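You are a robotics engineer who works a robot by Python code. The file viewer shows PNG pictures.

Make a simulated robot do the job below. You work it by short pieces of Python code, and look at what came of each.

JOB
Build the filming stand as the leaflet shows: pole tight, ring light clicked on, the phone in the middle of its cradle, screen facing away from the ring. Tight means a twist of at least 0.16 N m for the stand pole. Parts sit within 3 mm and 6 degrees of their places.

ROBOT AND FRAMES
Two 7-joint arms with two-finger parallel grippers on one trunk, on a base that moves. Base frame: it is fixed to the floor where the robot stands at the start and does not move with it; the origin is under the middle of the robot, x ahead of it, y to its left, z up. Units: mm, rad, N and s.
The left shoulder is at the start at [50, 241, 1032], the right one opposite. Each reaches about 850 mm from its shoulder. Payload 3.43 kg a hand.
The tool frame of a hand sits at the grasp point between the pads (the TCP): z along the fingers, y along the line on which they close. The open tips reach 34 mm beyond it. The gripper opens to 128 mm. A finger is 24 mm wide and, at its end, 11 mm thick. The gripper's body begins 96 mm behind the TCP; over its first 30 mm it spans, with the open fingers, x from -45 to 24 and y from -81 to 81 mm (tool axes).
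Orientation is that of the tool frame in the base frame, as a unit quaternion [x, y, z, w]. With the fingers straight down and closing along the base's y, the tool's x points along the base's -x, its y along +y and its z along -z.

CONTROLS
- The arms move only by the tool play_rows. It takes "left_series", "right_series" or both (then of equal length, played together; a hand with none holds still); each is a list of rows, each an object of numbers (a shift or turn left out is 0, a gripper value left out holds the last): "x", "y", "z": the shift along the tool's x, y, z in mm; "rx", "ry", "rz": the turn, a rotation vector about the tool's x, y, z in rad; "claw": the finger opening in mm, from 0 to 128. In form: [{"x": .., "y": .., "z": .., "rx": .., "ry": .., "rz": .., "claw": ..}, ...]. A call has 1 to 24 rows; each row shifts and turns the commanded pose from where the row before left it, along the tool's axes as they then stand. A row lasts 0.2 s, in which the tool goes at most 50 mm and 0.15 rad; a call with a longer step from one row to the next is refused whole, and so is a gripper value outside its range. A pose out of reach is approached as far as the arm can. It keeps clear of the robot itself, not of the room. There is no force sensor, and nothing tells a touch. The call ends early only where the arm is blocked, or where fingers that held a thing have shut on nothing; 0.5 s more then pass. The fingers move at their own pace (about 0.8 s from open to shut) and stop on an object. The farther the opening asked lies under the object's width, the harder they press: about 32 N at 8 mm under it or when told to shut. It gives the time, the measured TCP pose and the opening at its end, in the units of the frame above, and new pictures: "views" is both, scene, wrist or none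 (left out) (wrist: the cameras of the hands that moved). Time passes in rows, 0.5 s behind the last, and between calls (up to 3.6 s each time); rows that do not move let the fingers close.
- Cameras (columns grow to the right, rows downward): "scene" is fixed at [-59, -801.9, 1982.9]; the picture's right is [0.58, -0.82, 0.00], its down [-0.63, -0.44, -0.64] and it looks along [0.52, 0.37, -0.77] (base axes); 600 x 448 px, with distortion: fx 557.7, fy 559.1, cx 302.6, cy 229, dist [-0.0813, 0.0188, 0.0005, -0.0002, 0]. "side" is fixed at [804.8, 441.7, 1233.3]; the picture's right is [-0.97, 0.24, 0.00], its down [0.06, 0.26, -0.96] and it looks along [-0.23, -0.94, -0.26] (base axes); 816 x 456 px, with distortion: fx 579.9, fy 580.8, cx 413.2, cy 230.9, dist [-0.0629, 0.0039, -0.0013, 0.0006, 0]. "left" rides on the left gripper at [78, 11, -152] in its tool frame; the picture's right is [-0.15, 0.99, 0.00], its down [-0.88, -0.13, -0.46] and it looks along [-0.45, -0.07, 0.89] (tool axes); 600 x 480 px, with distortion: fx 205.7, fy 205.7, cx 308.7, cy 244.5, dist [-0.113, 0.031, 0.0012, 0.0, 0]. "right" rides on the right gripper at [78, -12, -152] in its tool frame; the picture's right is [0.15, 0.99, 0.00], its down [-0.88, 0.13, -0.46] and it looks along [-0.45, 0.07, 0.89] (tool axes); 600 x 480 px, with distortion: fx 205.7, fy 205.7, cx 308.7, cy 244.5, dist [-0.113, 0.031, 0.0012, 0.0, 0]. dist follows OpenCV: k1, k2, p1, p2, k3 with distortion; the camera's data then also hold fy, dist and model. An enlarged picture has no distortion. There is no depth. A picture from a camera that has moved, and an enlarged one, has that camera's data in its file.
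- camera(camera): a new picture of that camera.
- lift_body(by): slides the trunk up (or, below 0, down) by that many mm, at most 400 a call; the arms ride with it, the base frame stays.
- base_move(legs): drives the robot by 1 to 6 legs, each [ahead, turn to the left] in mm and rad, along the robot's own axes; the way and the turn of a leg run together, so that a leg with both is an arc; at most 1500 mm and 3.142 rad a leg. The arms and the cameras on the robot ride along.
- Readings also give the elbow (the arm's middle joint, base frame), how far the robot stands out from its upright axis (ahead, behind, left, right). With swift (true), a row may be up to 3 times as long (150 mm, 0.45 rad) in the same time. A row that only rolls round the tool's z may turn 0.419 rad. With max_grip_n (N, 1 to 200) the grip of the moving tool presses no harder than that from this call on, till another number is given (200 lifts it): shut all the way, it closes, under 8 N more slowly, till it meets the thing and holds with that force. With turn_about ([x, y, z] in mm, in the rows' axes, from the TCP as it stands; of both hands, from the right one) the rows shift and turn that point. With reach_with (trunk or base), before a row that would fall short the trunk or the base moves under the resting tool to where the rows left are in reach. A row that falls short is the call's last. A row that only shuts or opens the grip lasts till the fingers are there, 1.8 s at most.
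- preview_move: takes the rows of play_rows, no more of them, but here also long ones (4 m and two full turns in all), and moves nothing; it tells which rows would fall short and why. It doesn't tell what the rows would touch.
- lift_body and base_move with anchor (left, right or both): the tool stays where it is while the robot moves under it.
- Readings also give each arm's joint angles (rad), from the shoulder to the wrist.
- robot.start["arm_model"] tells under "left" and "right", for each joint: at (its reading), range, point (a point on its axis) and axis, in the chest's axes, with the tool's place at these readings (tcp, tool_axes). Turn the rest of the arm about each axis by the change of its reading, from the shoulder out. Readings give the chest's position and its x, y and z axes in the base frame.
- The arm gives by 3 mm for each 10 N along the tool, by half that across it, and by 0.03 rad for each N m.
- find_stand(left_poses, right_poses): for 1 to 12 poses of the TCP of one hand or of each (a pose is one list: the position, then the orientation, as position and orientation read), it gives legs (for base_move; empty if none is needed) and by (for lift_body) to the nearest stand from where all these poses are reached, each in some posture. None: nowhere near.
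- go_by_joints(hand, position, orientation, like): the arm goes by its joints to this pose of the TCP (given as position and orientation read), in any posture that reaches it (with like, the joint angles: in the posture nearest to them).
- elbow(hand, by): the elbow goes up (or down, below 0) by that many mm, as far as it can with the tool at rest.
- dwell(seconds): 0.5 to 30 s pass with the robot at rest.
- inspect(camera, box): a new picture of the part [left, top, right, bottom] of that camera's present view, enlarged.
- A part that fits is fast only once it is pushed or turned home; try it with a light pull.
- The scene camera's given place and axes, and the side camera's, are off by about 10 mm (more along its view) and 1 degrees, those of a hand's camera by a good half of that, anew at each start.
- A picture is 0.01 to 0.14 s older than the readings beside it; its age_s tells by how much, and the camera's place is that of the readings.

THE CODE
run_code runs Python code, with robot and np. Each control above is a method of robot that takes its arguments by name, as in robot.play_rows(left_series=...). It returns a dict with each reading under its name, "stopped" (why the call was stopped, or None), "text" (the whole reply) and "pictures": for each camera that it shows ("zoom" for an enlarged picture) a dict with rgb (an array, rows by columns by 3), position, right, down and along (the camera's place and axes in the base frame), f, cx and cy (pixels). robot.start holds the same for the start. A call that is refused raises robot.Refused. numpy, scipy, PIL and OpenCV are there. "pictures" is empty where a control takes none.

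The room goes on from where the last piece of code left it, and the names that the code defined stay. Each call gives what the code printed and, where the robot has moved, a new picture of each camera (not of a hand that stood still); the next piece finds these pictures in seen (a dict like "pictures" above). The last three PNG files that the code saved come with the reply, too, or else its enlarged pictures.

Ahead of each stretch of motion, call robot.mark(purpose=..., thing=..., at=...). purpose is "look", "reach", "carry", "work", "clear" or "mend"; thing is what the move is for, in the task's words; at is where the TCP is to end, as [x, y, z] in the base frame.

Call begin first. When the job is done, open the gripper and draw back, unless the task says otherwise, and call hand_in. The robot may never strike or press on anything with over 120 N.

Request:
begin()

```text
The code runs in /workdir/runs/start0.
t: 0.0
left_position: [367.9, -52.6, 1183.3]
left_orientation: [-0.001, 1.0, 0.0, 0.0]
left_width: 128.1
left_joint angles: [2.524, -0.161, -1.742, 0.761, 2.491, -2.011, 1.056]
left_elbow: [229.0, 172.4, 1276.1]
right_position: [245.3, -366.0, 1124.6]
right_orientation: [0.0, 1.0, 0.0, 0.0]
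right_width: 127.9
right_joint angles: [0.321, 2.217, 0.407, 1.836, 2.463, -2.002, 0.506]
right_elbow: [6.2, -482.8, 1222.6]
trunk travel left (down, up): [-203.0, 198.0]
robot x, y, heading: [-0.1, 3.2, -0.0]
stands out: [416.0, 280.0, 299.0, 557.0]
chest position: [0.3, -0.9, 1033.4]
chest axes: [[1.0, 0.0, 0.0], [0.0, 1.0, 0.0], [0.0, 0.0, 1.0]]
at 0 s; pictures: scene, right, left, side
```

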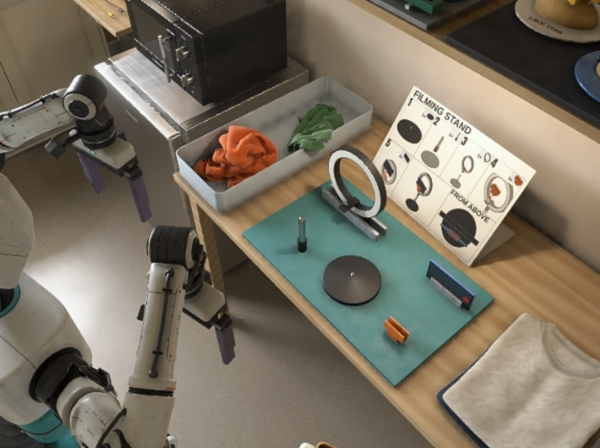

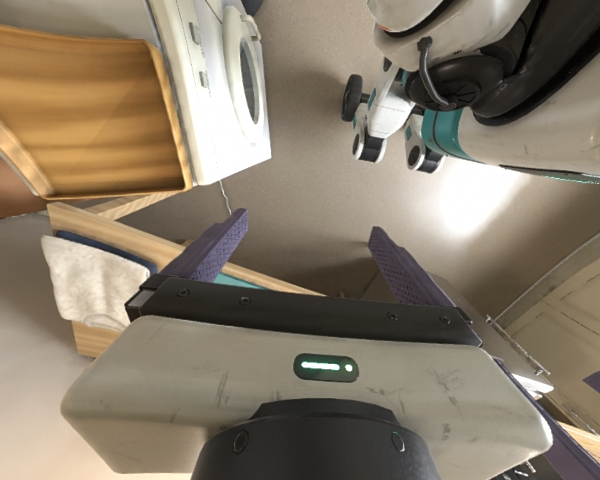

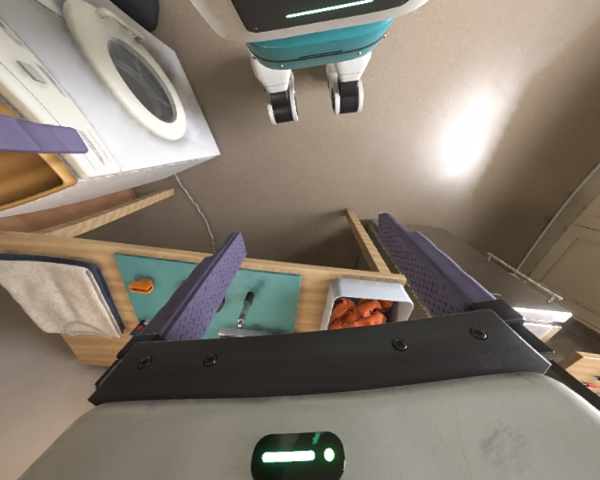

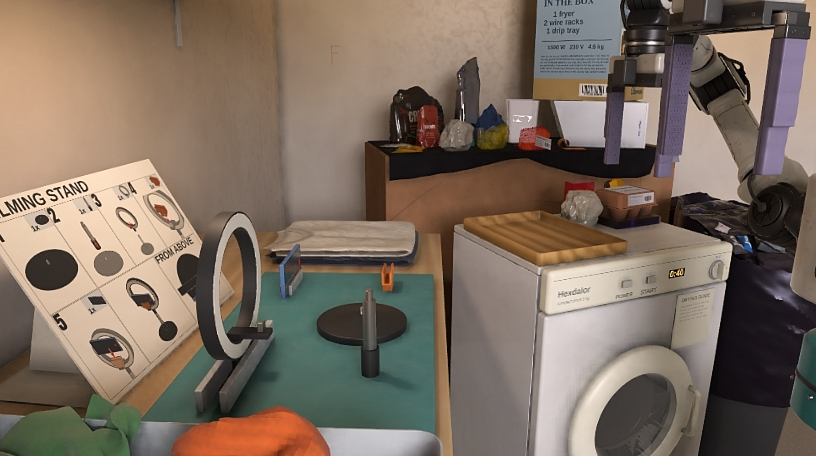

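```python
from PIL import Image
import cv2
print(robot.start.keys())
print(robot.start['arm_model'])
def insp(cam, box, name=None):
    r = robot.inspect(camera=cam, box=box)
    p = r['pictures']['zoom']
    if name: Image.fromarray(p['rgb']).save(name)
    return p
p=insp('scene',[365,80,545,270],'a.png'); print({k:(v if k!='rgb' else v.shape) for k,v in p.items()})
p=insp('side',[0,150,250,410],'b.png')
```

```text
dict_keys(['stopped', 'text', 't', 'left_position', 'left_orientation', 'left_width', 'left_joint angles', 'left_elbow', 'right_position', 'right_orientation', 'right_width', 'right_joint angles', 'right_elbow', 'trunk travel left (down, up)', 'robot x, y, heading', 'stands out', 'chest position', 'chest axes', 'pictures', 'arm_model'])
{'left': {'at': [2.52444, -0.16022, -1.74149, 0.76149, 2.49076, -2.0101, 1.05627], 'range': [[-1.15192, 2.96706], [-0.40143, 2.56563], [-2.56563, 2.56563], [0.03491, 2.51327], [-2.86234, 2.86234], [-2.00713, 2.00713], [-3.00197, 3.00197]], 'point': [[50.0, 176.7, 0.0], [50.0, 241.1, 0.0], [103.1, 226.3, 74.9], [228.0, 172.2, 245.1], [278.1, 108.6, 300.4], [369.1, -51.9, 387.4], [369.1, -52.0, 332.4]], 'axis': [[0.0, -1.0, 0.0], [-0.8156, 0.0, 0.5787], [-0.5712, 0.1595, -0.8051], [0.8194, 0.1676, -0.5482], [-0.4463, 0.7867, -0.4266], [-0.8698, -0.4933, 0.0002], [-0.0005, 0.0013, 1.0]], 'slides': [False, False, False, False, False, False, False], 'tcp': [369.2, -52.2, 151.4], 'tool_axes': [[-1.0, -0.0014, -0.0005], [-0.0014, 1.0, -0.0013], [0.0005, -0.0013, -1.0]]}, 'right': {'at': [0.32079, 2.21692, 0.40701, 1.83678, 2.46249, -2.00207, 0.50684], 'range': [[-1.15192, 2.96706], [-0.40143, 2.56563], [-2.56563, 2.56563], [0.03491, 2.51327], [-2.86234, 2.86234], [-2.00713, 2.00713], [-3.00197, 3.00197]], 'point': [[50.0, -176.8,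 0.0], [50.0, -241.2, 0.0], [32.3, -315.4, 53.1], [6.6, -483.9, 188.9], [83.2, -455.8, 243.2], [245.3, -366.1, 328.6], [245.3, -366.0, 273.6]], 'axis': [[0.0, -1.0, 0.0], [-0.949, 0.0, -0.3154], [-0.1899, -0.7984, 0.5713], [-0.6069, 0.5529, 0.5709], [0.7945, 0.4399, 0.4186], [0.4847, -0.8747, -0.0006], [0.0003, 0.0009, -1.0]], 'slides': [False, False, False, False, False, False, False], 'tcp': [245.4, -365.9, 92.6], 'tool_axes': [[-1.0, 0.0008, -0.0003], [0.0008, 1.0, 0.0009], [0.0003, 0.0009, -1.0]]}}
{'position': array([ -59. , -801.9, 1982.9]), 'right': array([ 0.5781, -0.816 ,  0.    ]), 'down': array([-0.6251, -0.4429, -0.6427]), 'along': array([ 0.5244,  0.3716, -0.7661]), 'f': 1288.6, 'cx': -58.4, 'cy': 350.9, 'age_s': 0.031, 'rgb': (447, 600, 3)}
at 0 s; pictures: a.png, b.png
```

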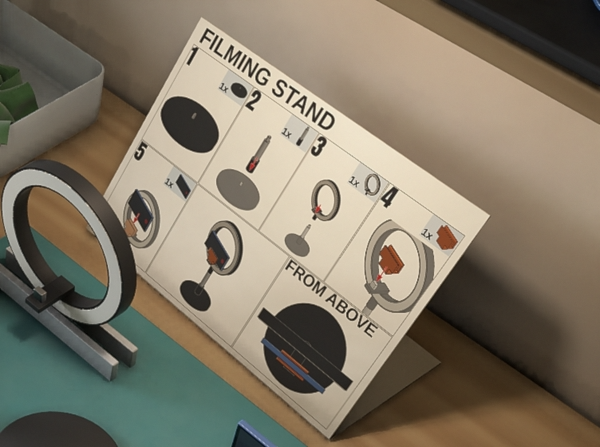

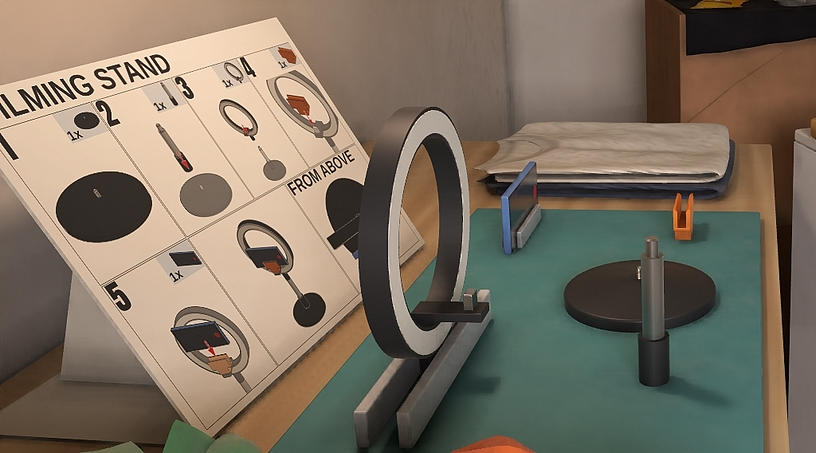

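```python
def big(p,name,s=2):
    im=Image.fromarray(p['rgb']); im.resize((int(im.width*s),int(im.height*s)),Image.LANCZOS).save(name)
big(insp('scene',[385,100,465,175]),'a.png')
big(insp('scene',[440,135,535,215]),'b.png')
big(insp('scene',[375,140,460,215]),'c.png')
```

```text
at 0 s; pictures: a.png, b.png, c.png
```

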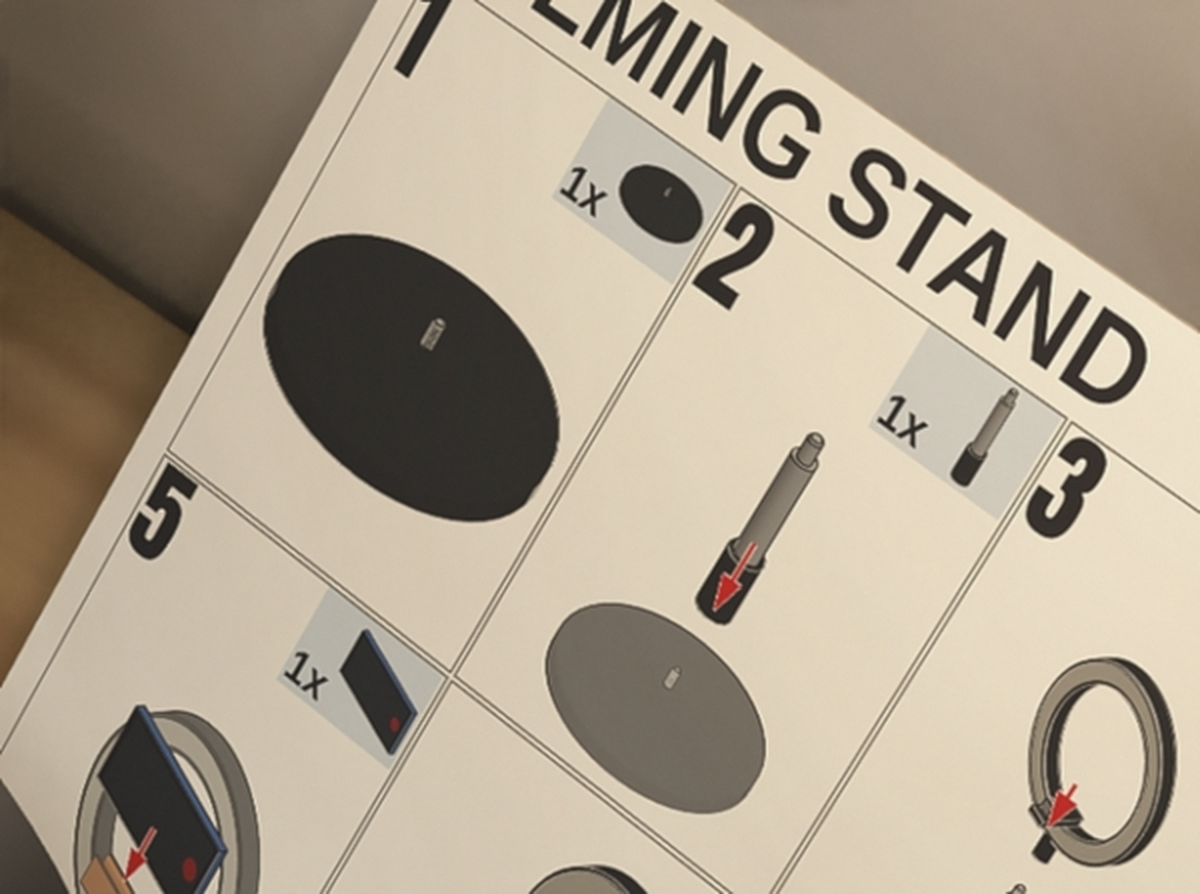

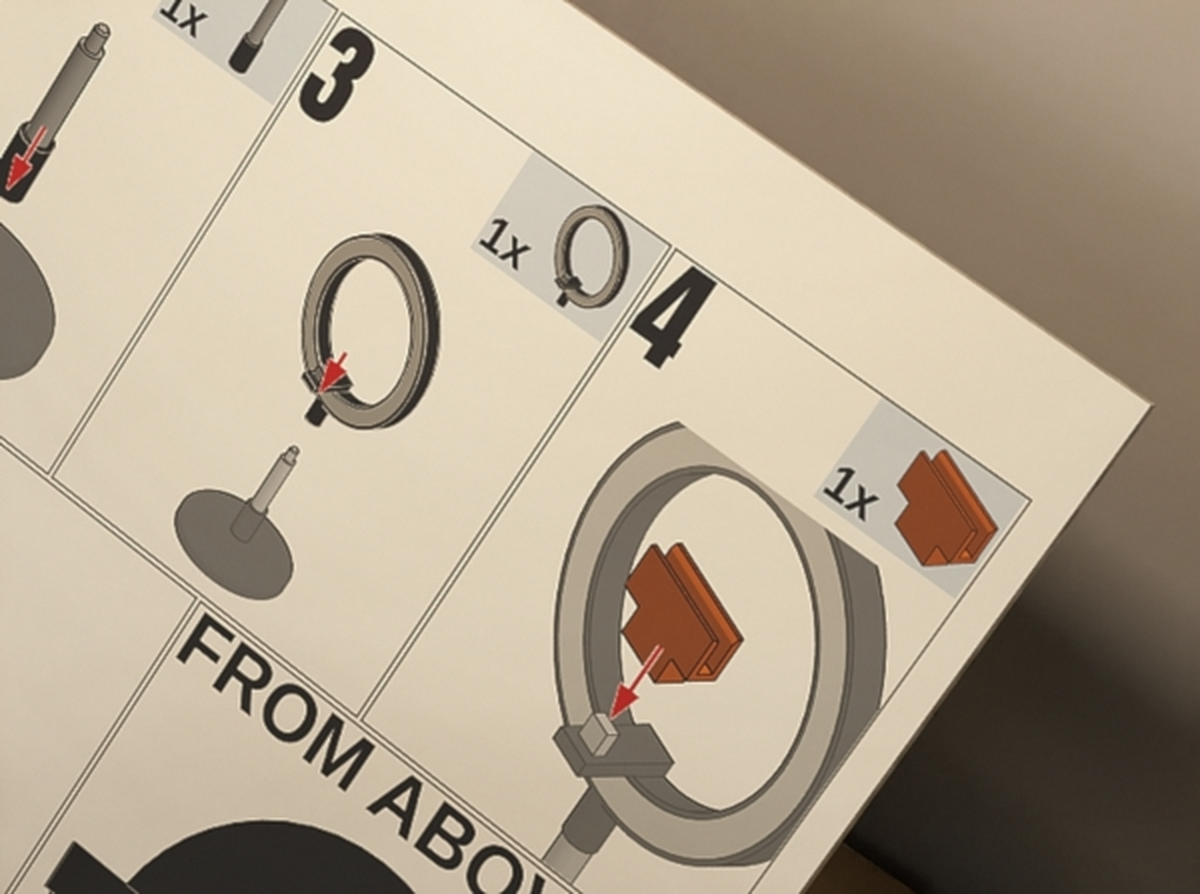

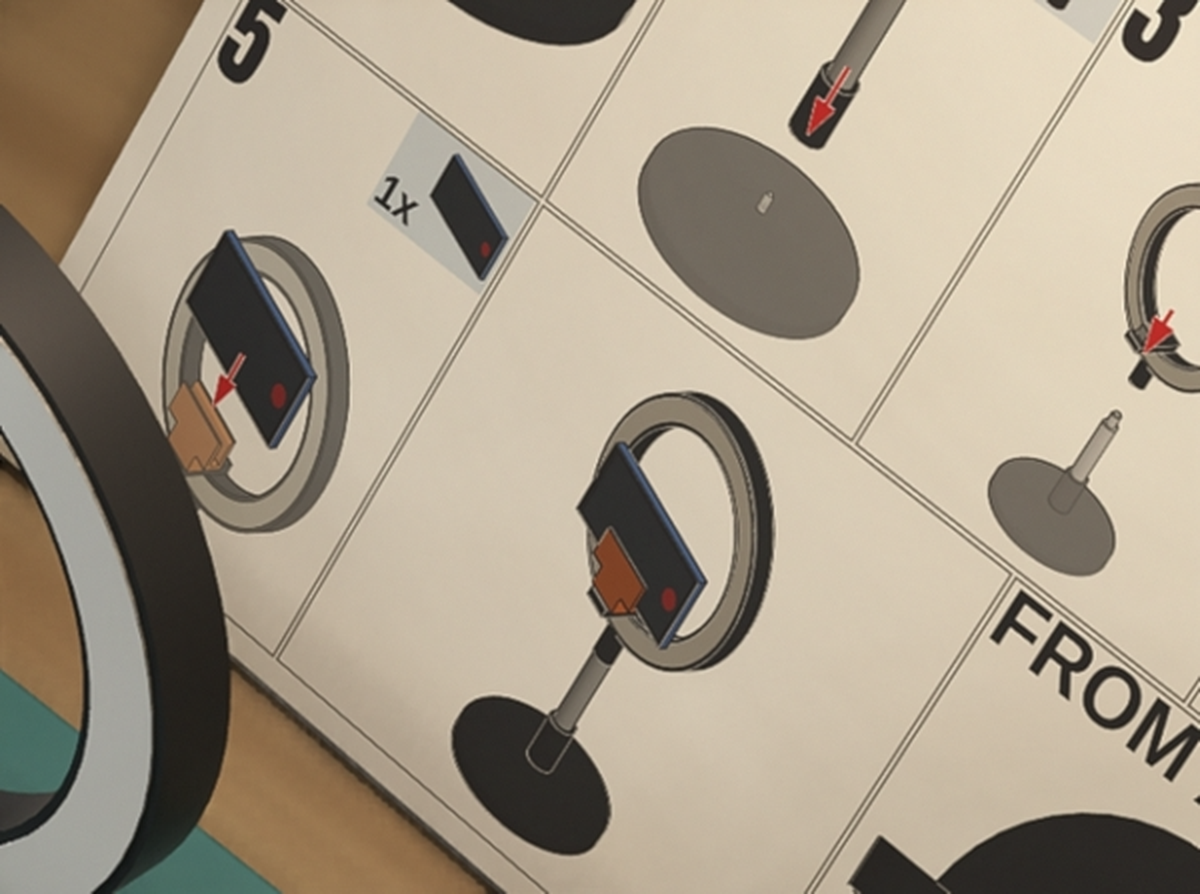

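```python
big(insp('scene',[425,185,505,255]),'a.png')
big(insp('side',[50,280,190,380]),'b.png',1.6)
big(insp('side',[100,170,220,260]),'c.png',1.6)
```

```text
at 0 s; pictures: a.png, b.png, c.png
```

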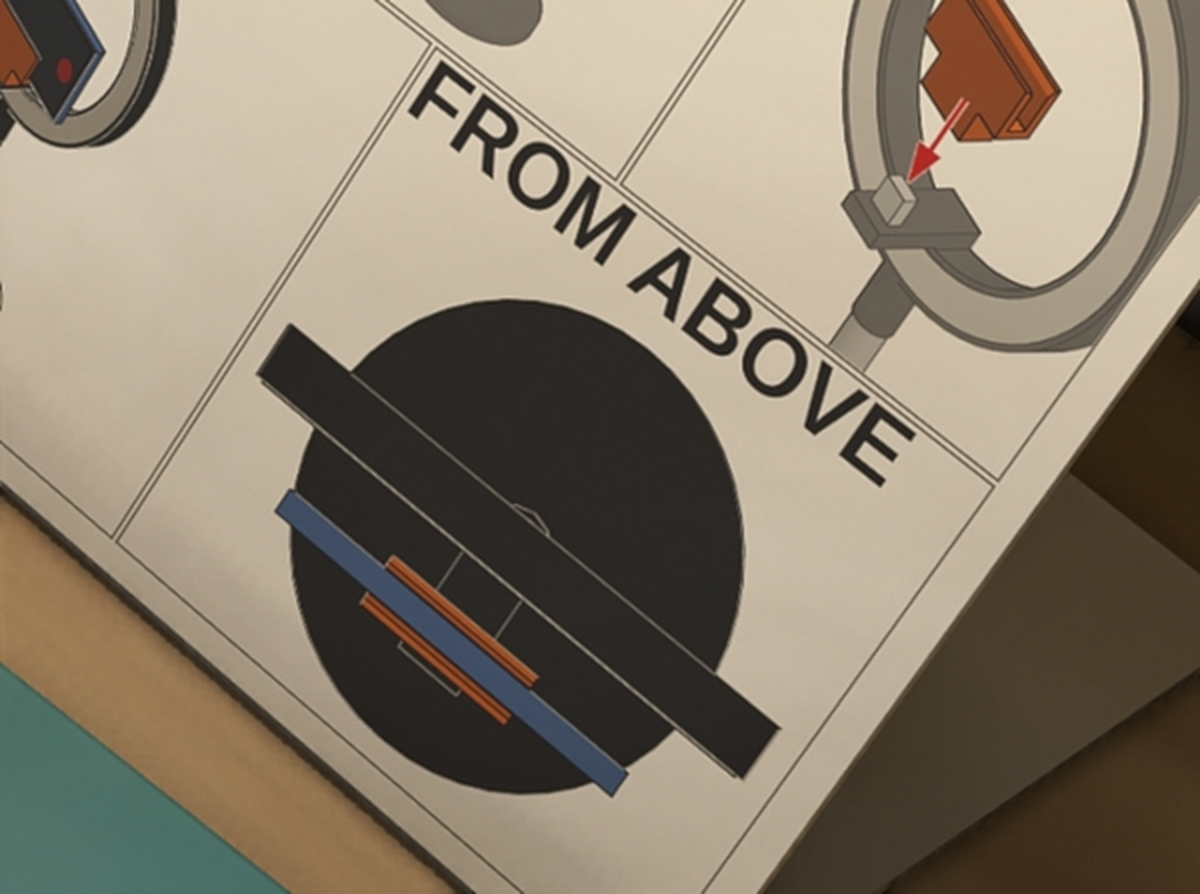

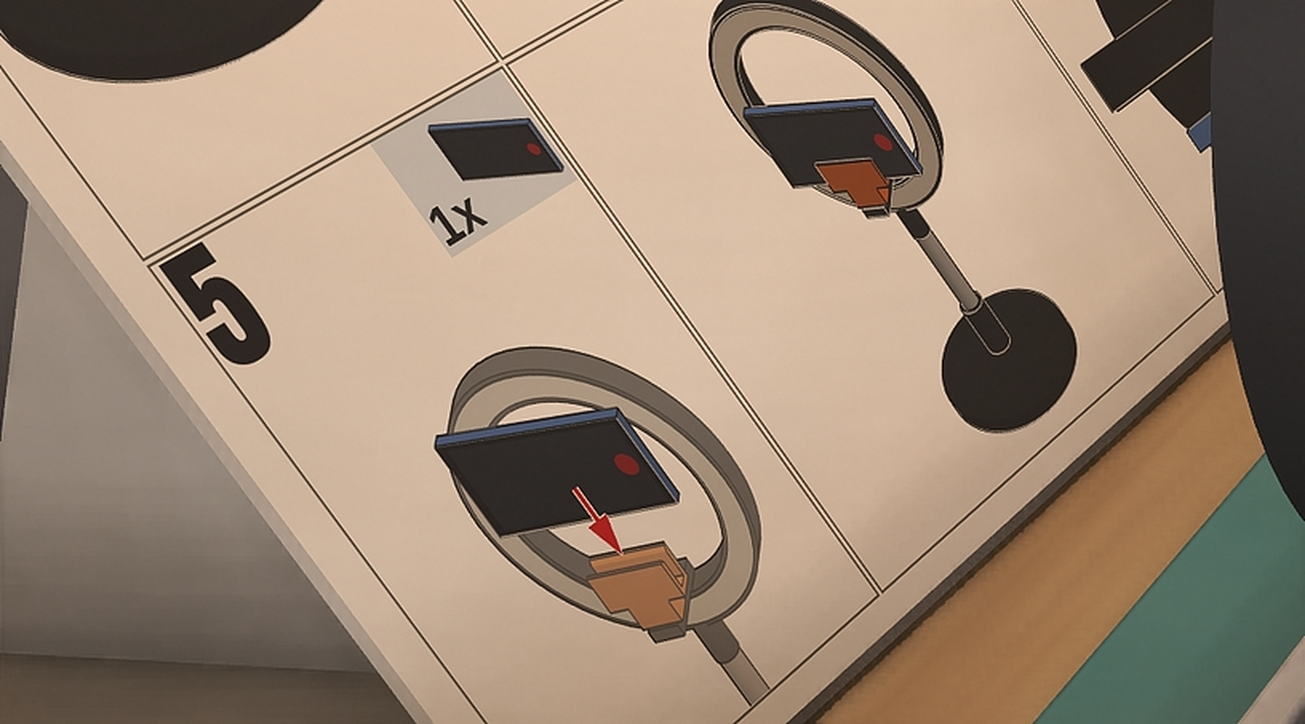

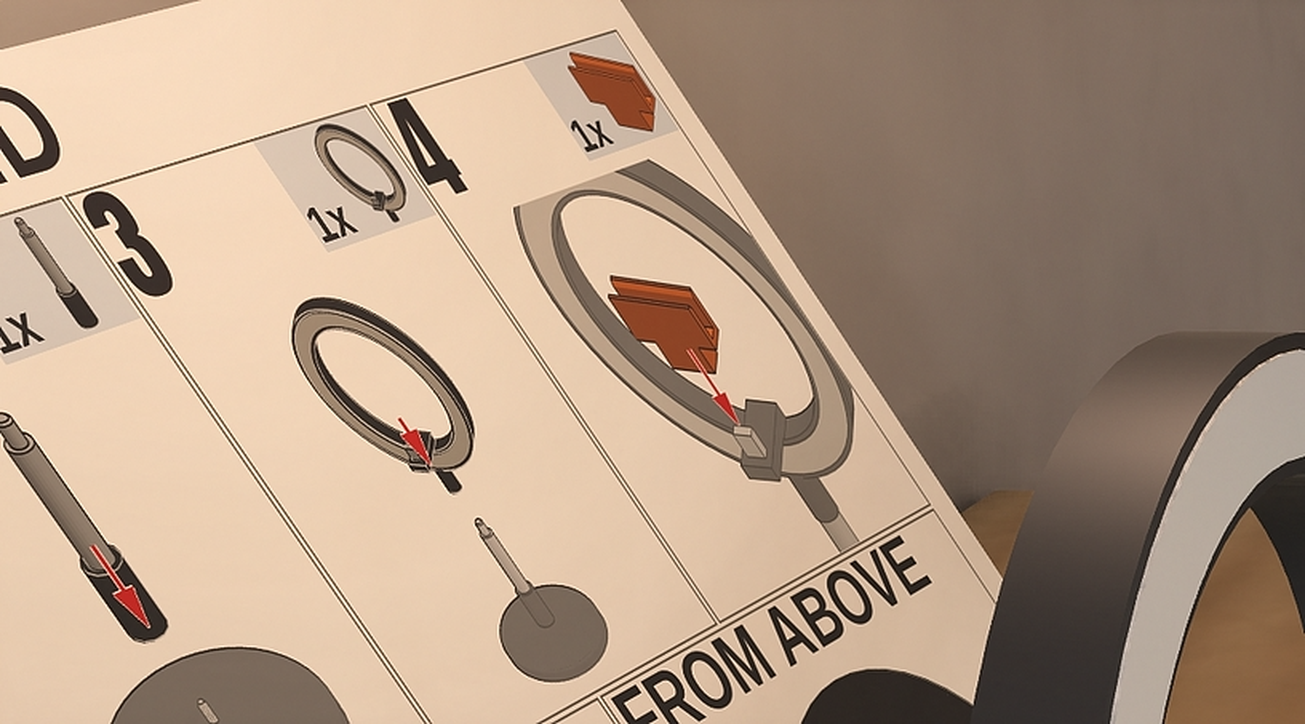

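```python
Z={}
Z['sc_pole']=insp('scene',[270,205,350,265]); big(Z['sc_pole'],'a.png')
Z['sc_base']=insp('scene',[312,250,392,310]); big(Z['sc_base'],'b.png')
Z['sc_ring']=insp('scene',[295,140,425,245]); big(Z['sc_ring'],'c.png')
```

```text
at 0 s; pictures: a.png, b.png, c.png
```

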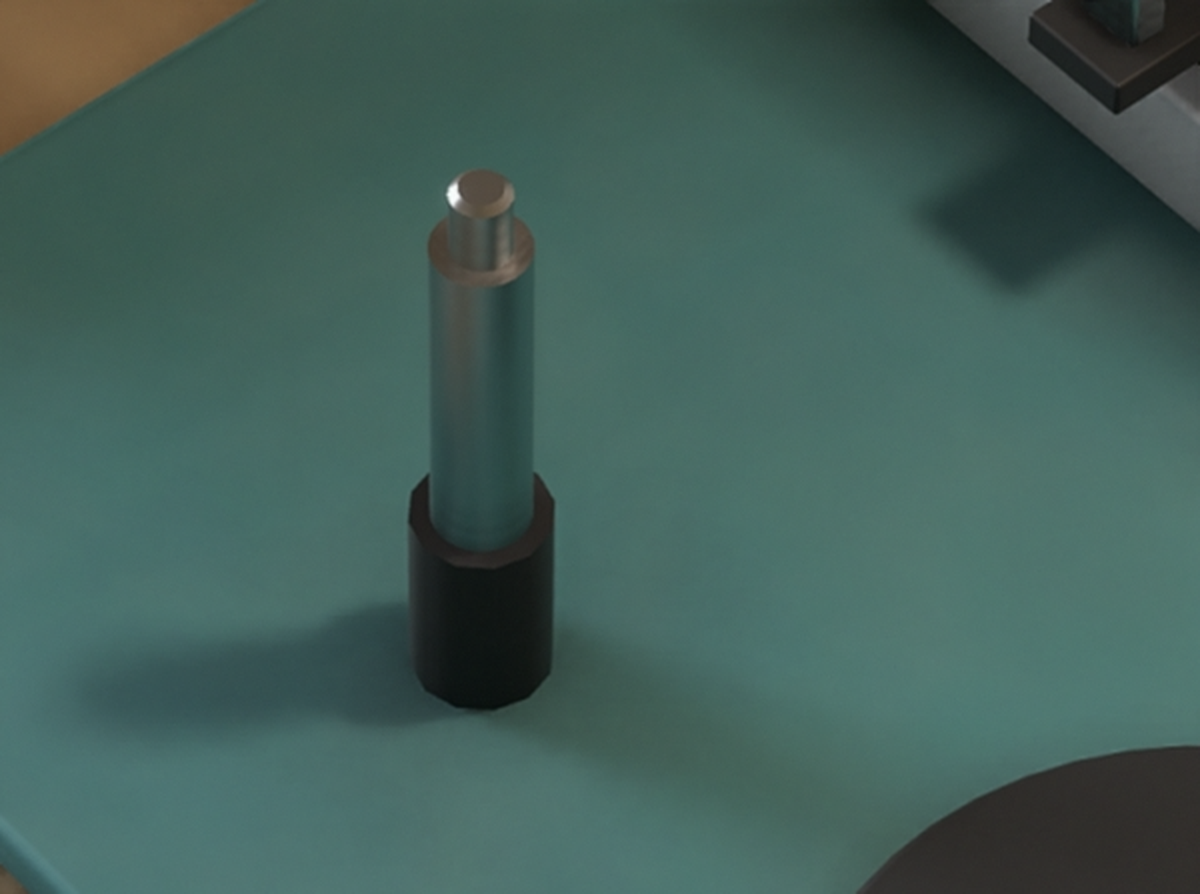

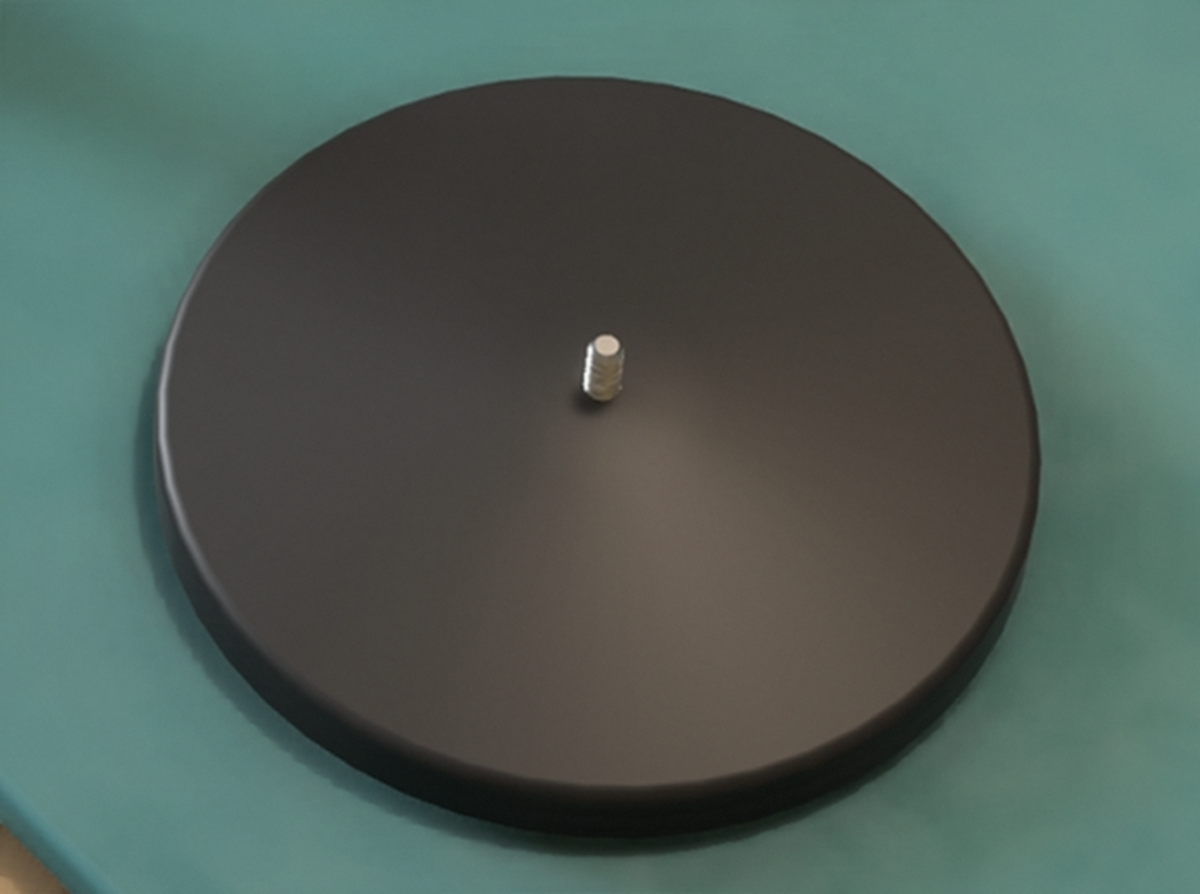

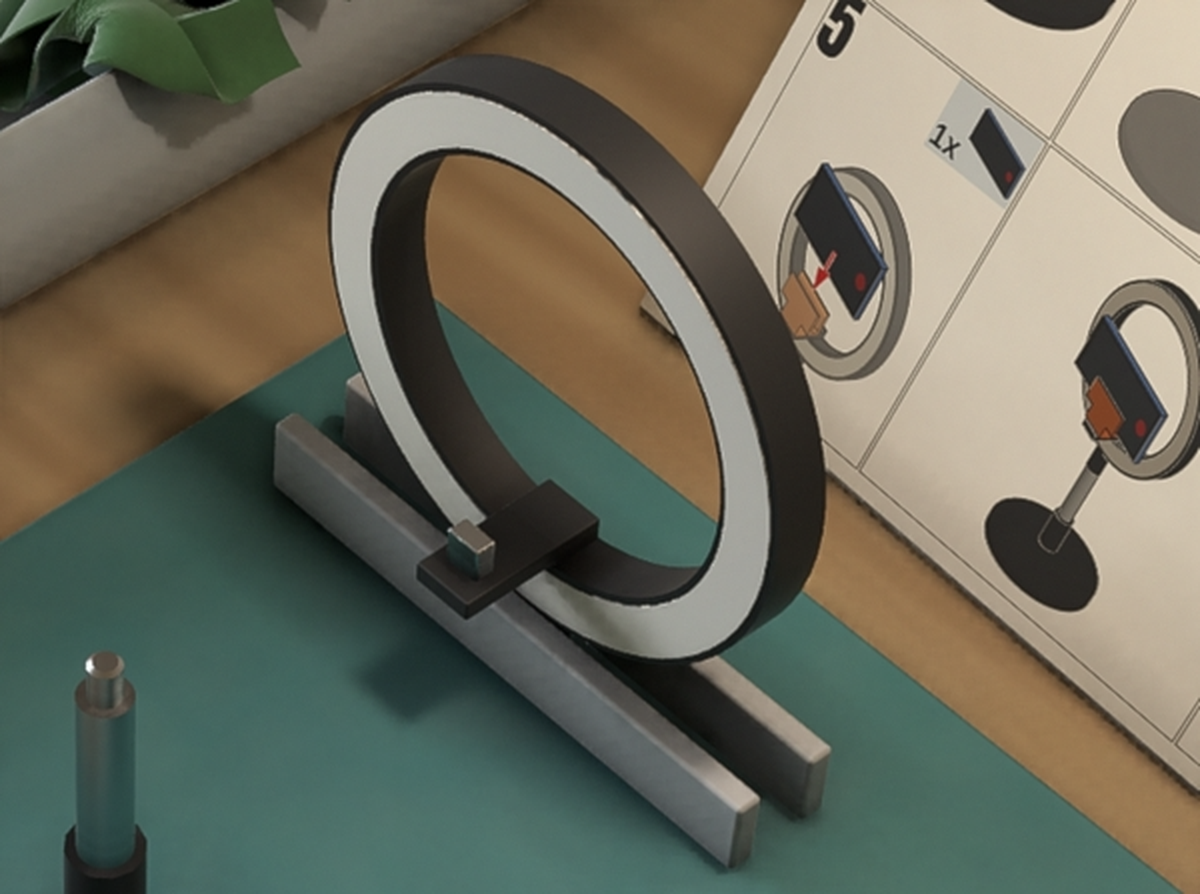

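```python
Z['sc_cr']=insp('scene',[365,305,430,353]); big(Z['sc_cr'],'a.png')
Z['sc_ph']=insp('scene',[410,252,495,318]); big(Z['sc_ph'],'b.png')
Z['si_pc']=insp('side',[270,235,410,310]); big(Z['si_pc'],'c.png',1.6)
```

```text
at 0 s; pictures: a.png, b.png, c.png
```

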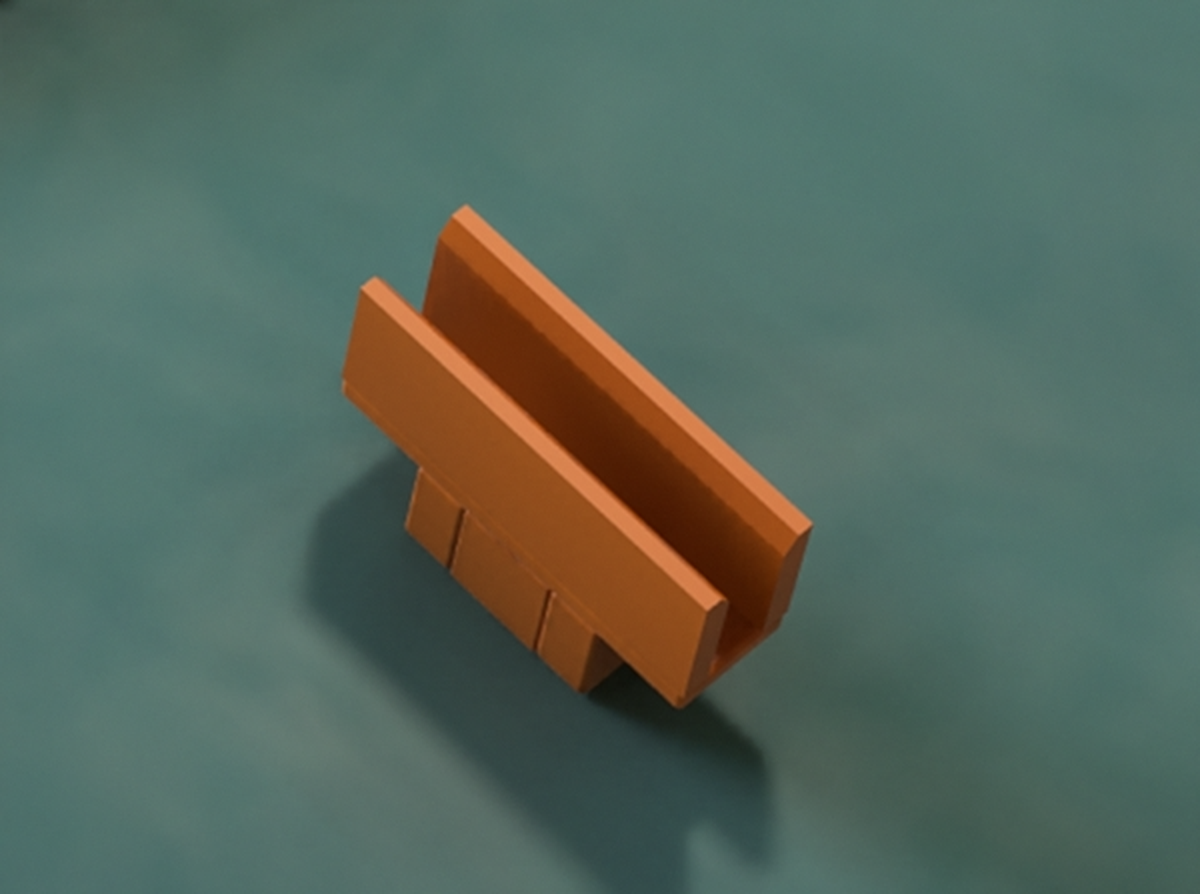

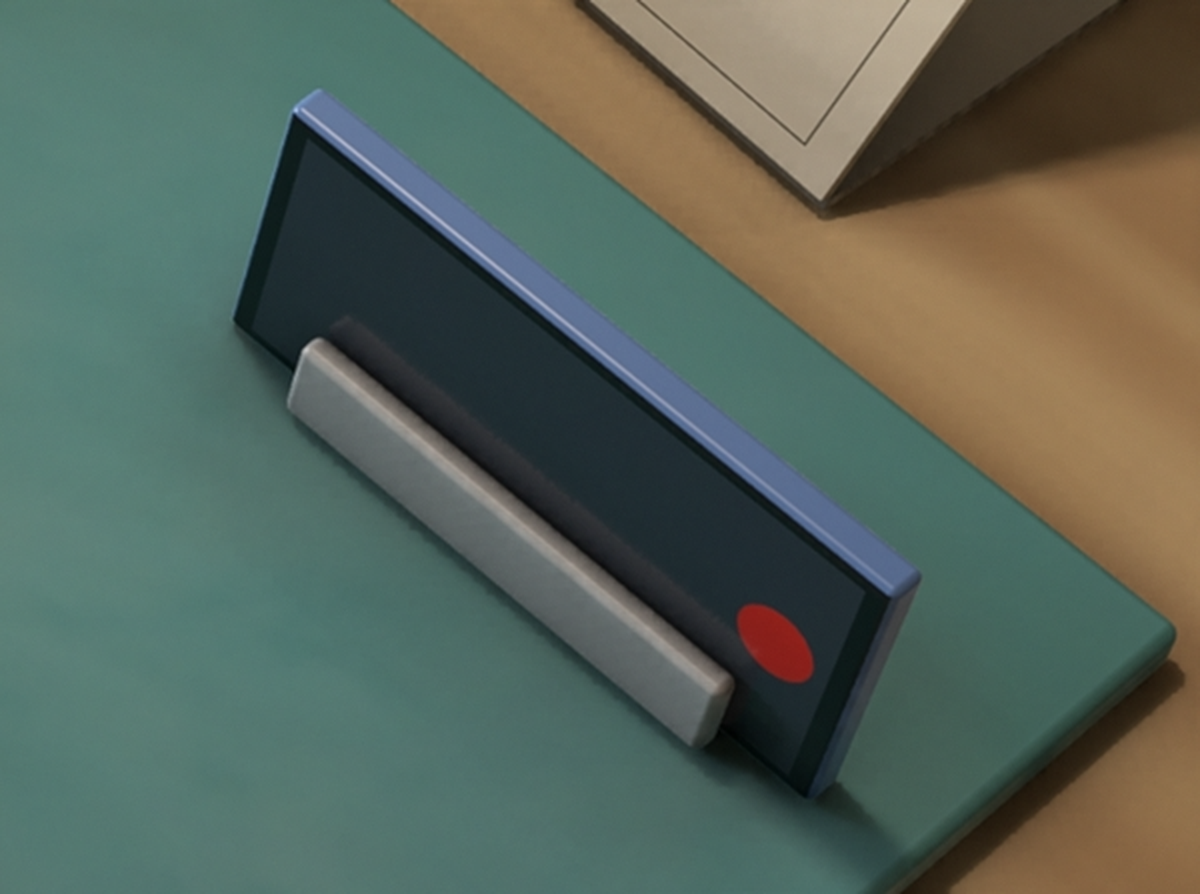

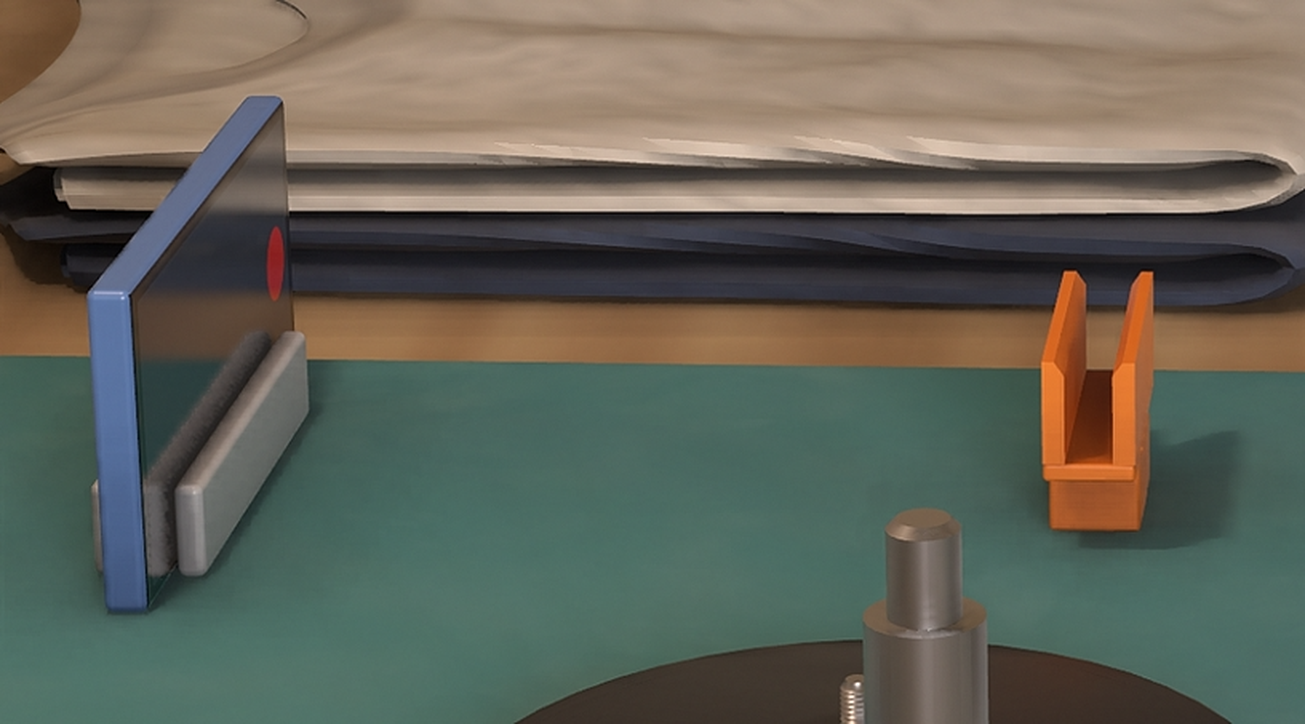

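```python
Z['si_pole']=insp('side',[305,280,425,385]); big(Z['si_pole'],'a.png',2)
Z['si_ring']=insp('side',[180,200,300,420]); big(Z['si_ring'],'b.png',2)
Z['si_ring2']=insp('side',[185,305,295,420]); big(Z['si_ring2'],'c.png',2)
for k,p in Z.items(): print(k,{a:b for a,b in p.items() if a in('f','cx','cy')})
```

```text
sc_pole {'f': 4161.2, 'cx': 244.8, 'cy': 178.4}
sc_base {'f': 4143.7, 'cx': -68.5, 'cy': -155.8}
sc_ring {'f': 2365.4, 'cx': 54.9, 'cy': 378.7}
sc_cr {'f': 5077.3, 'cx': -569.2, 'cy': -690.2}
sc_ph {'f': 3732.9, 'cx': -712.1, 'cy': -153.9}
si_pc {'f': 3360.5, 'cx': 834.5, 'cy': -15.8}
si_pole {'f': 2474.5, 'cx': 615.2, 'cy': -209.4}
si_ring {'f': 1173.5, 'cx': 763.3, 'cy': 62.9}
si_ring2 {'f': 2222.4, 'cx': 1080.9, 'cy': -285.2}
at 0 s; pictures: a.png, b.png, c.png
```

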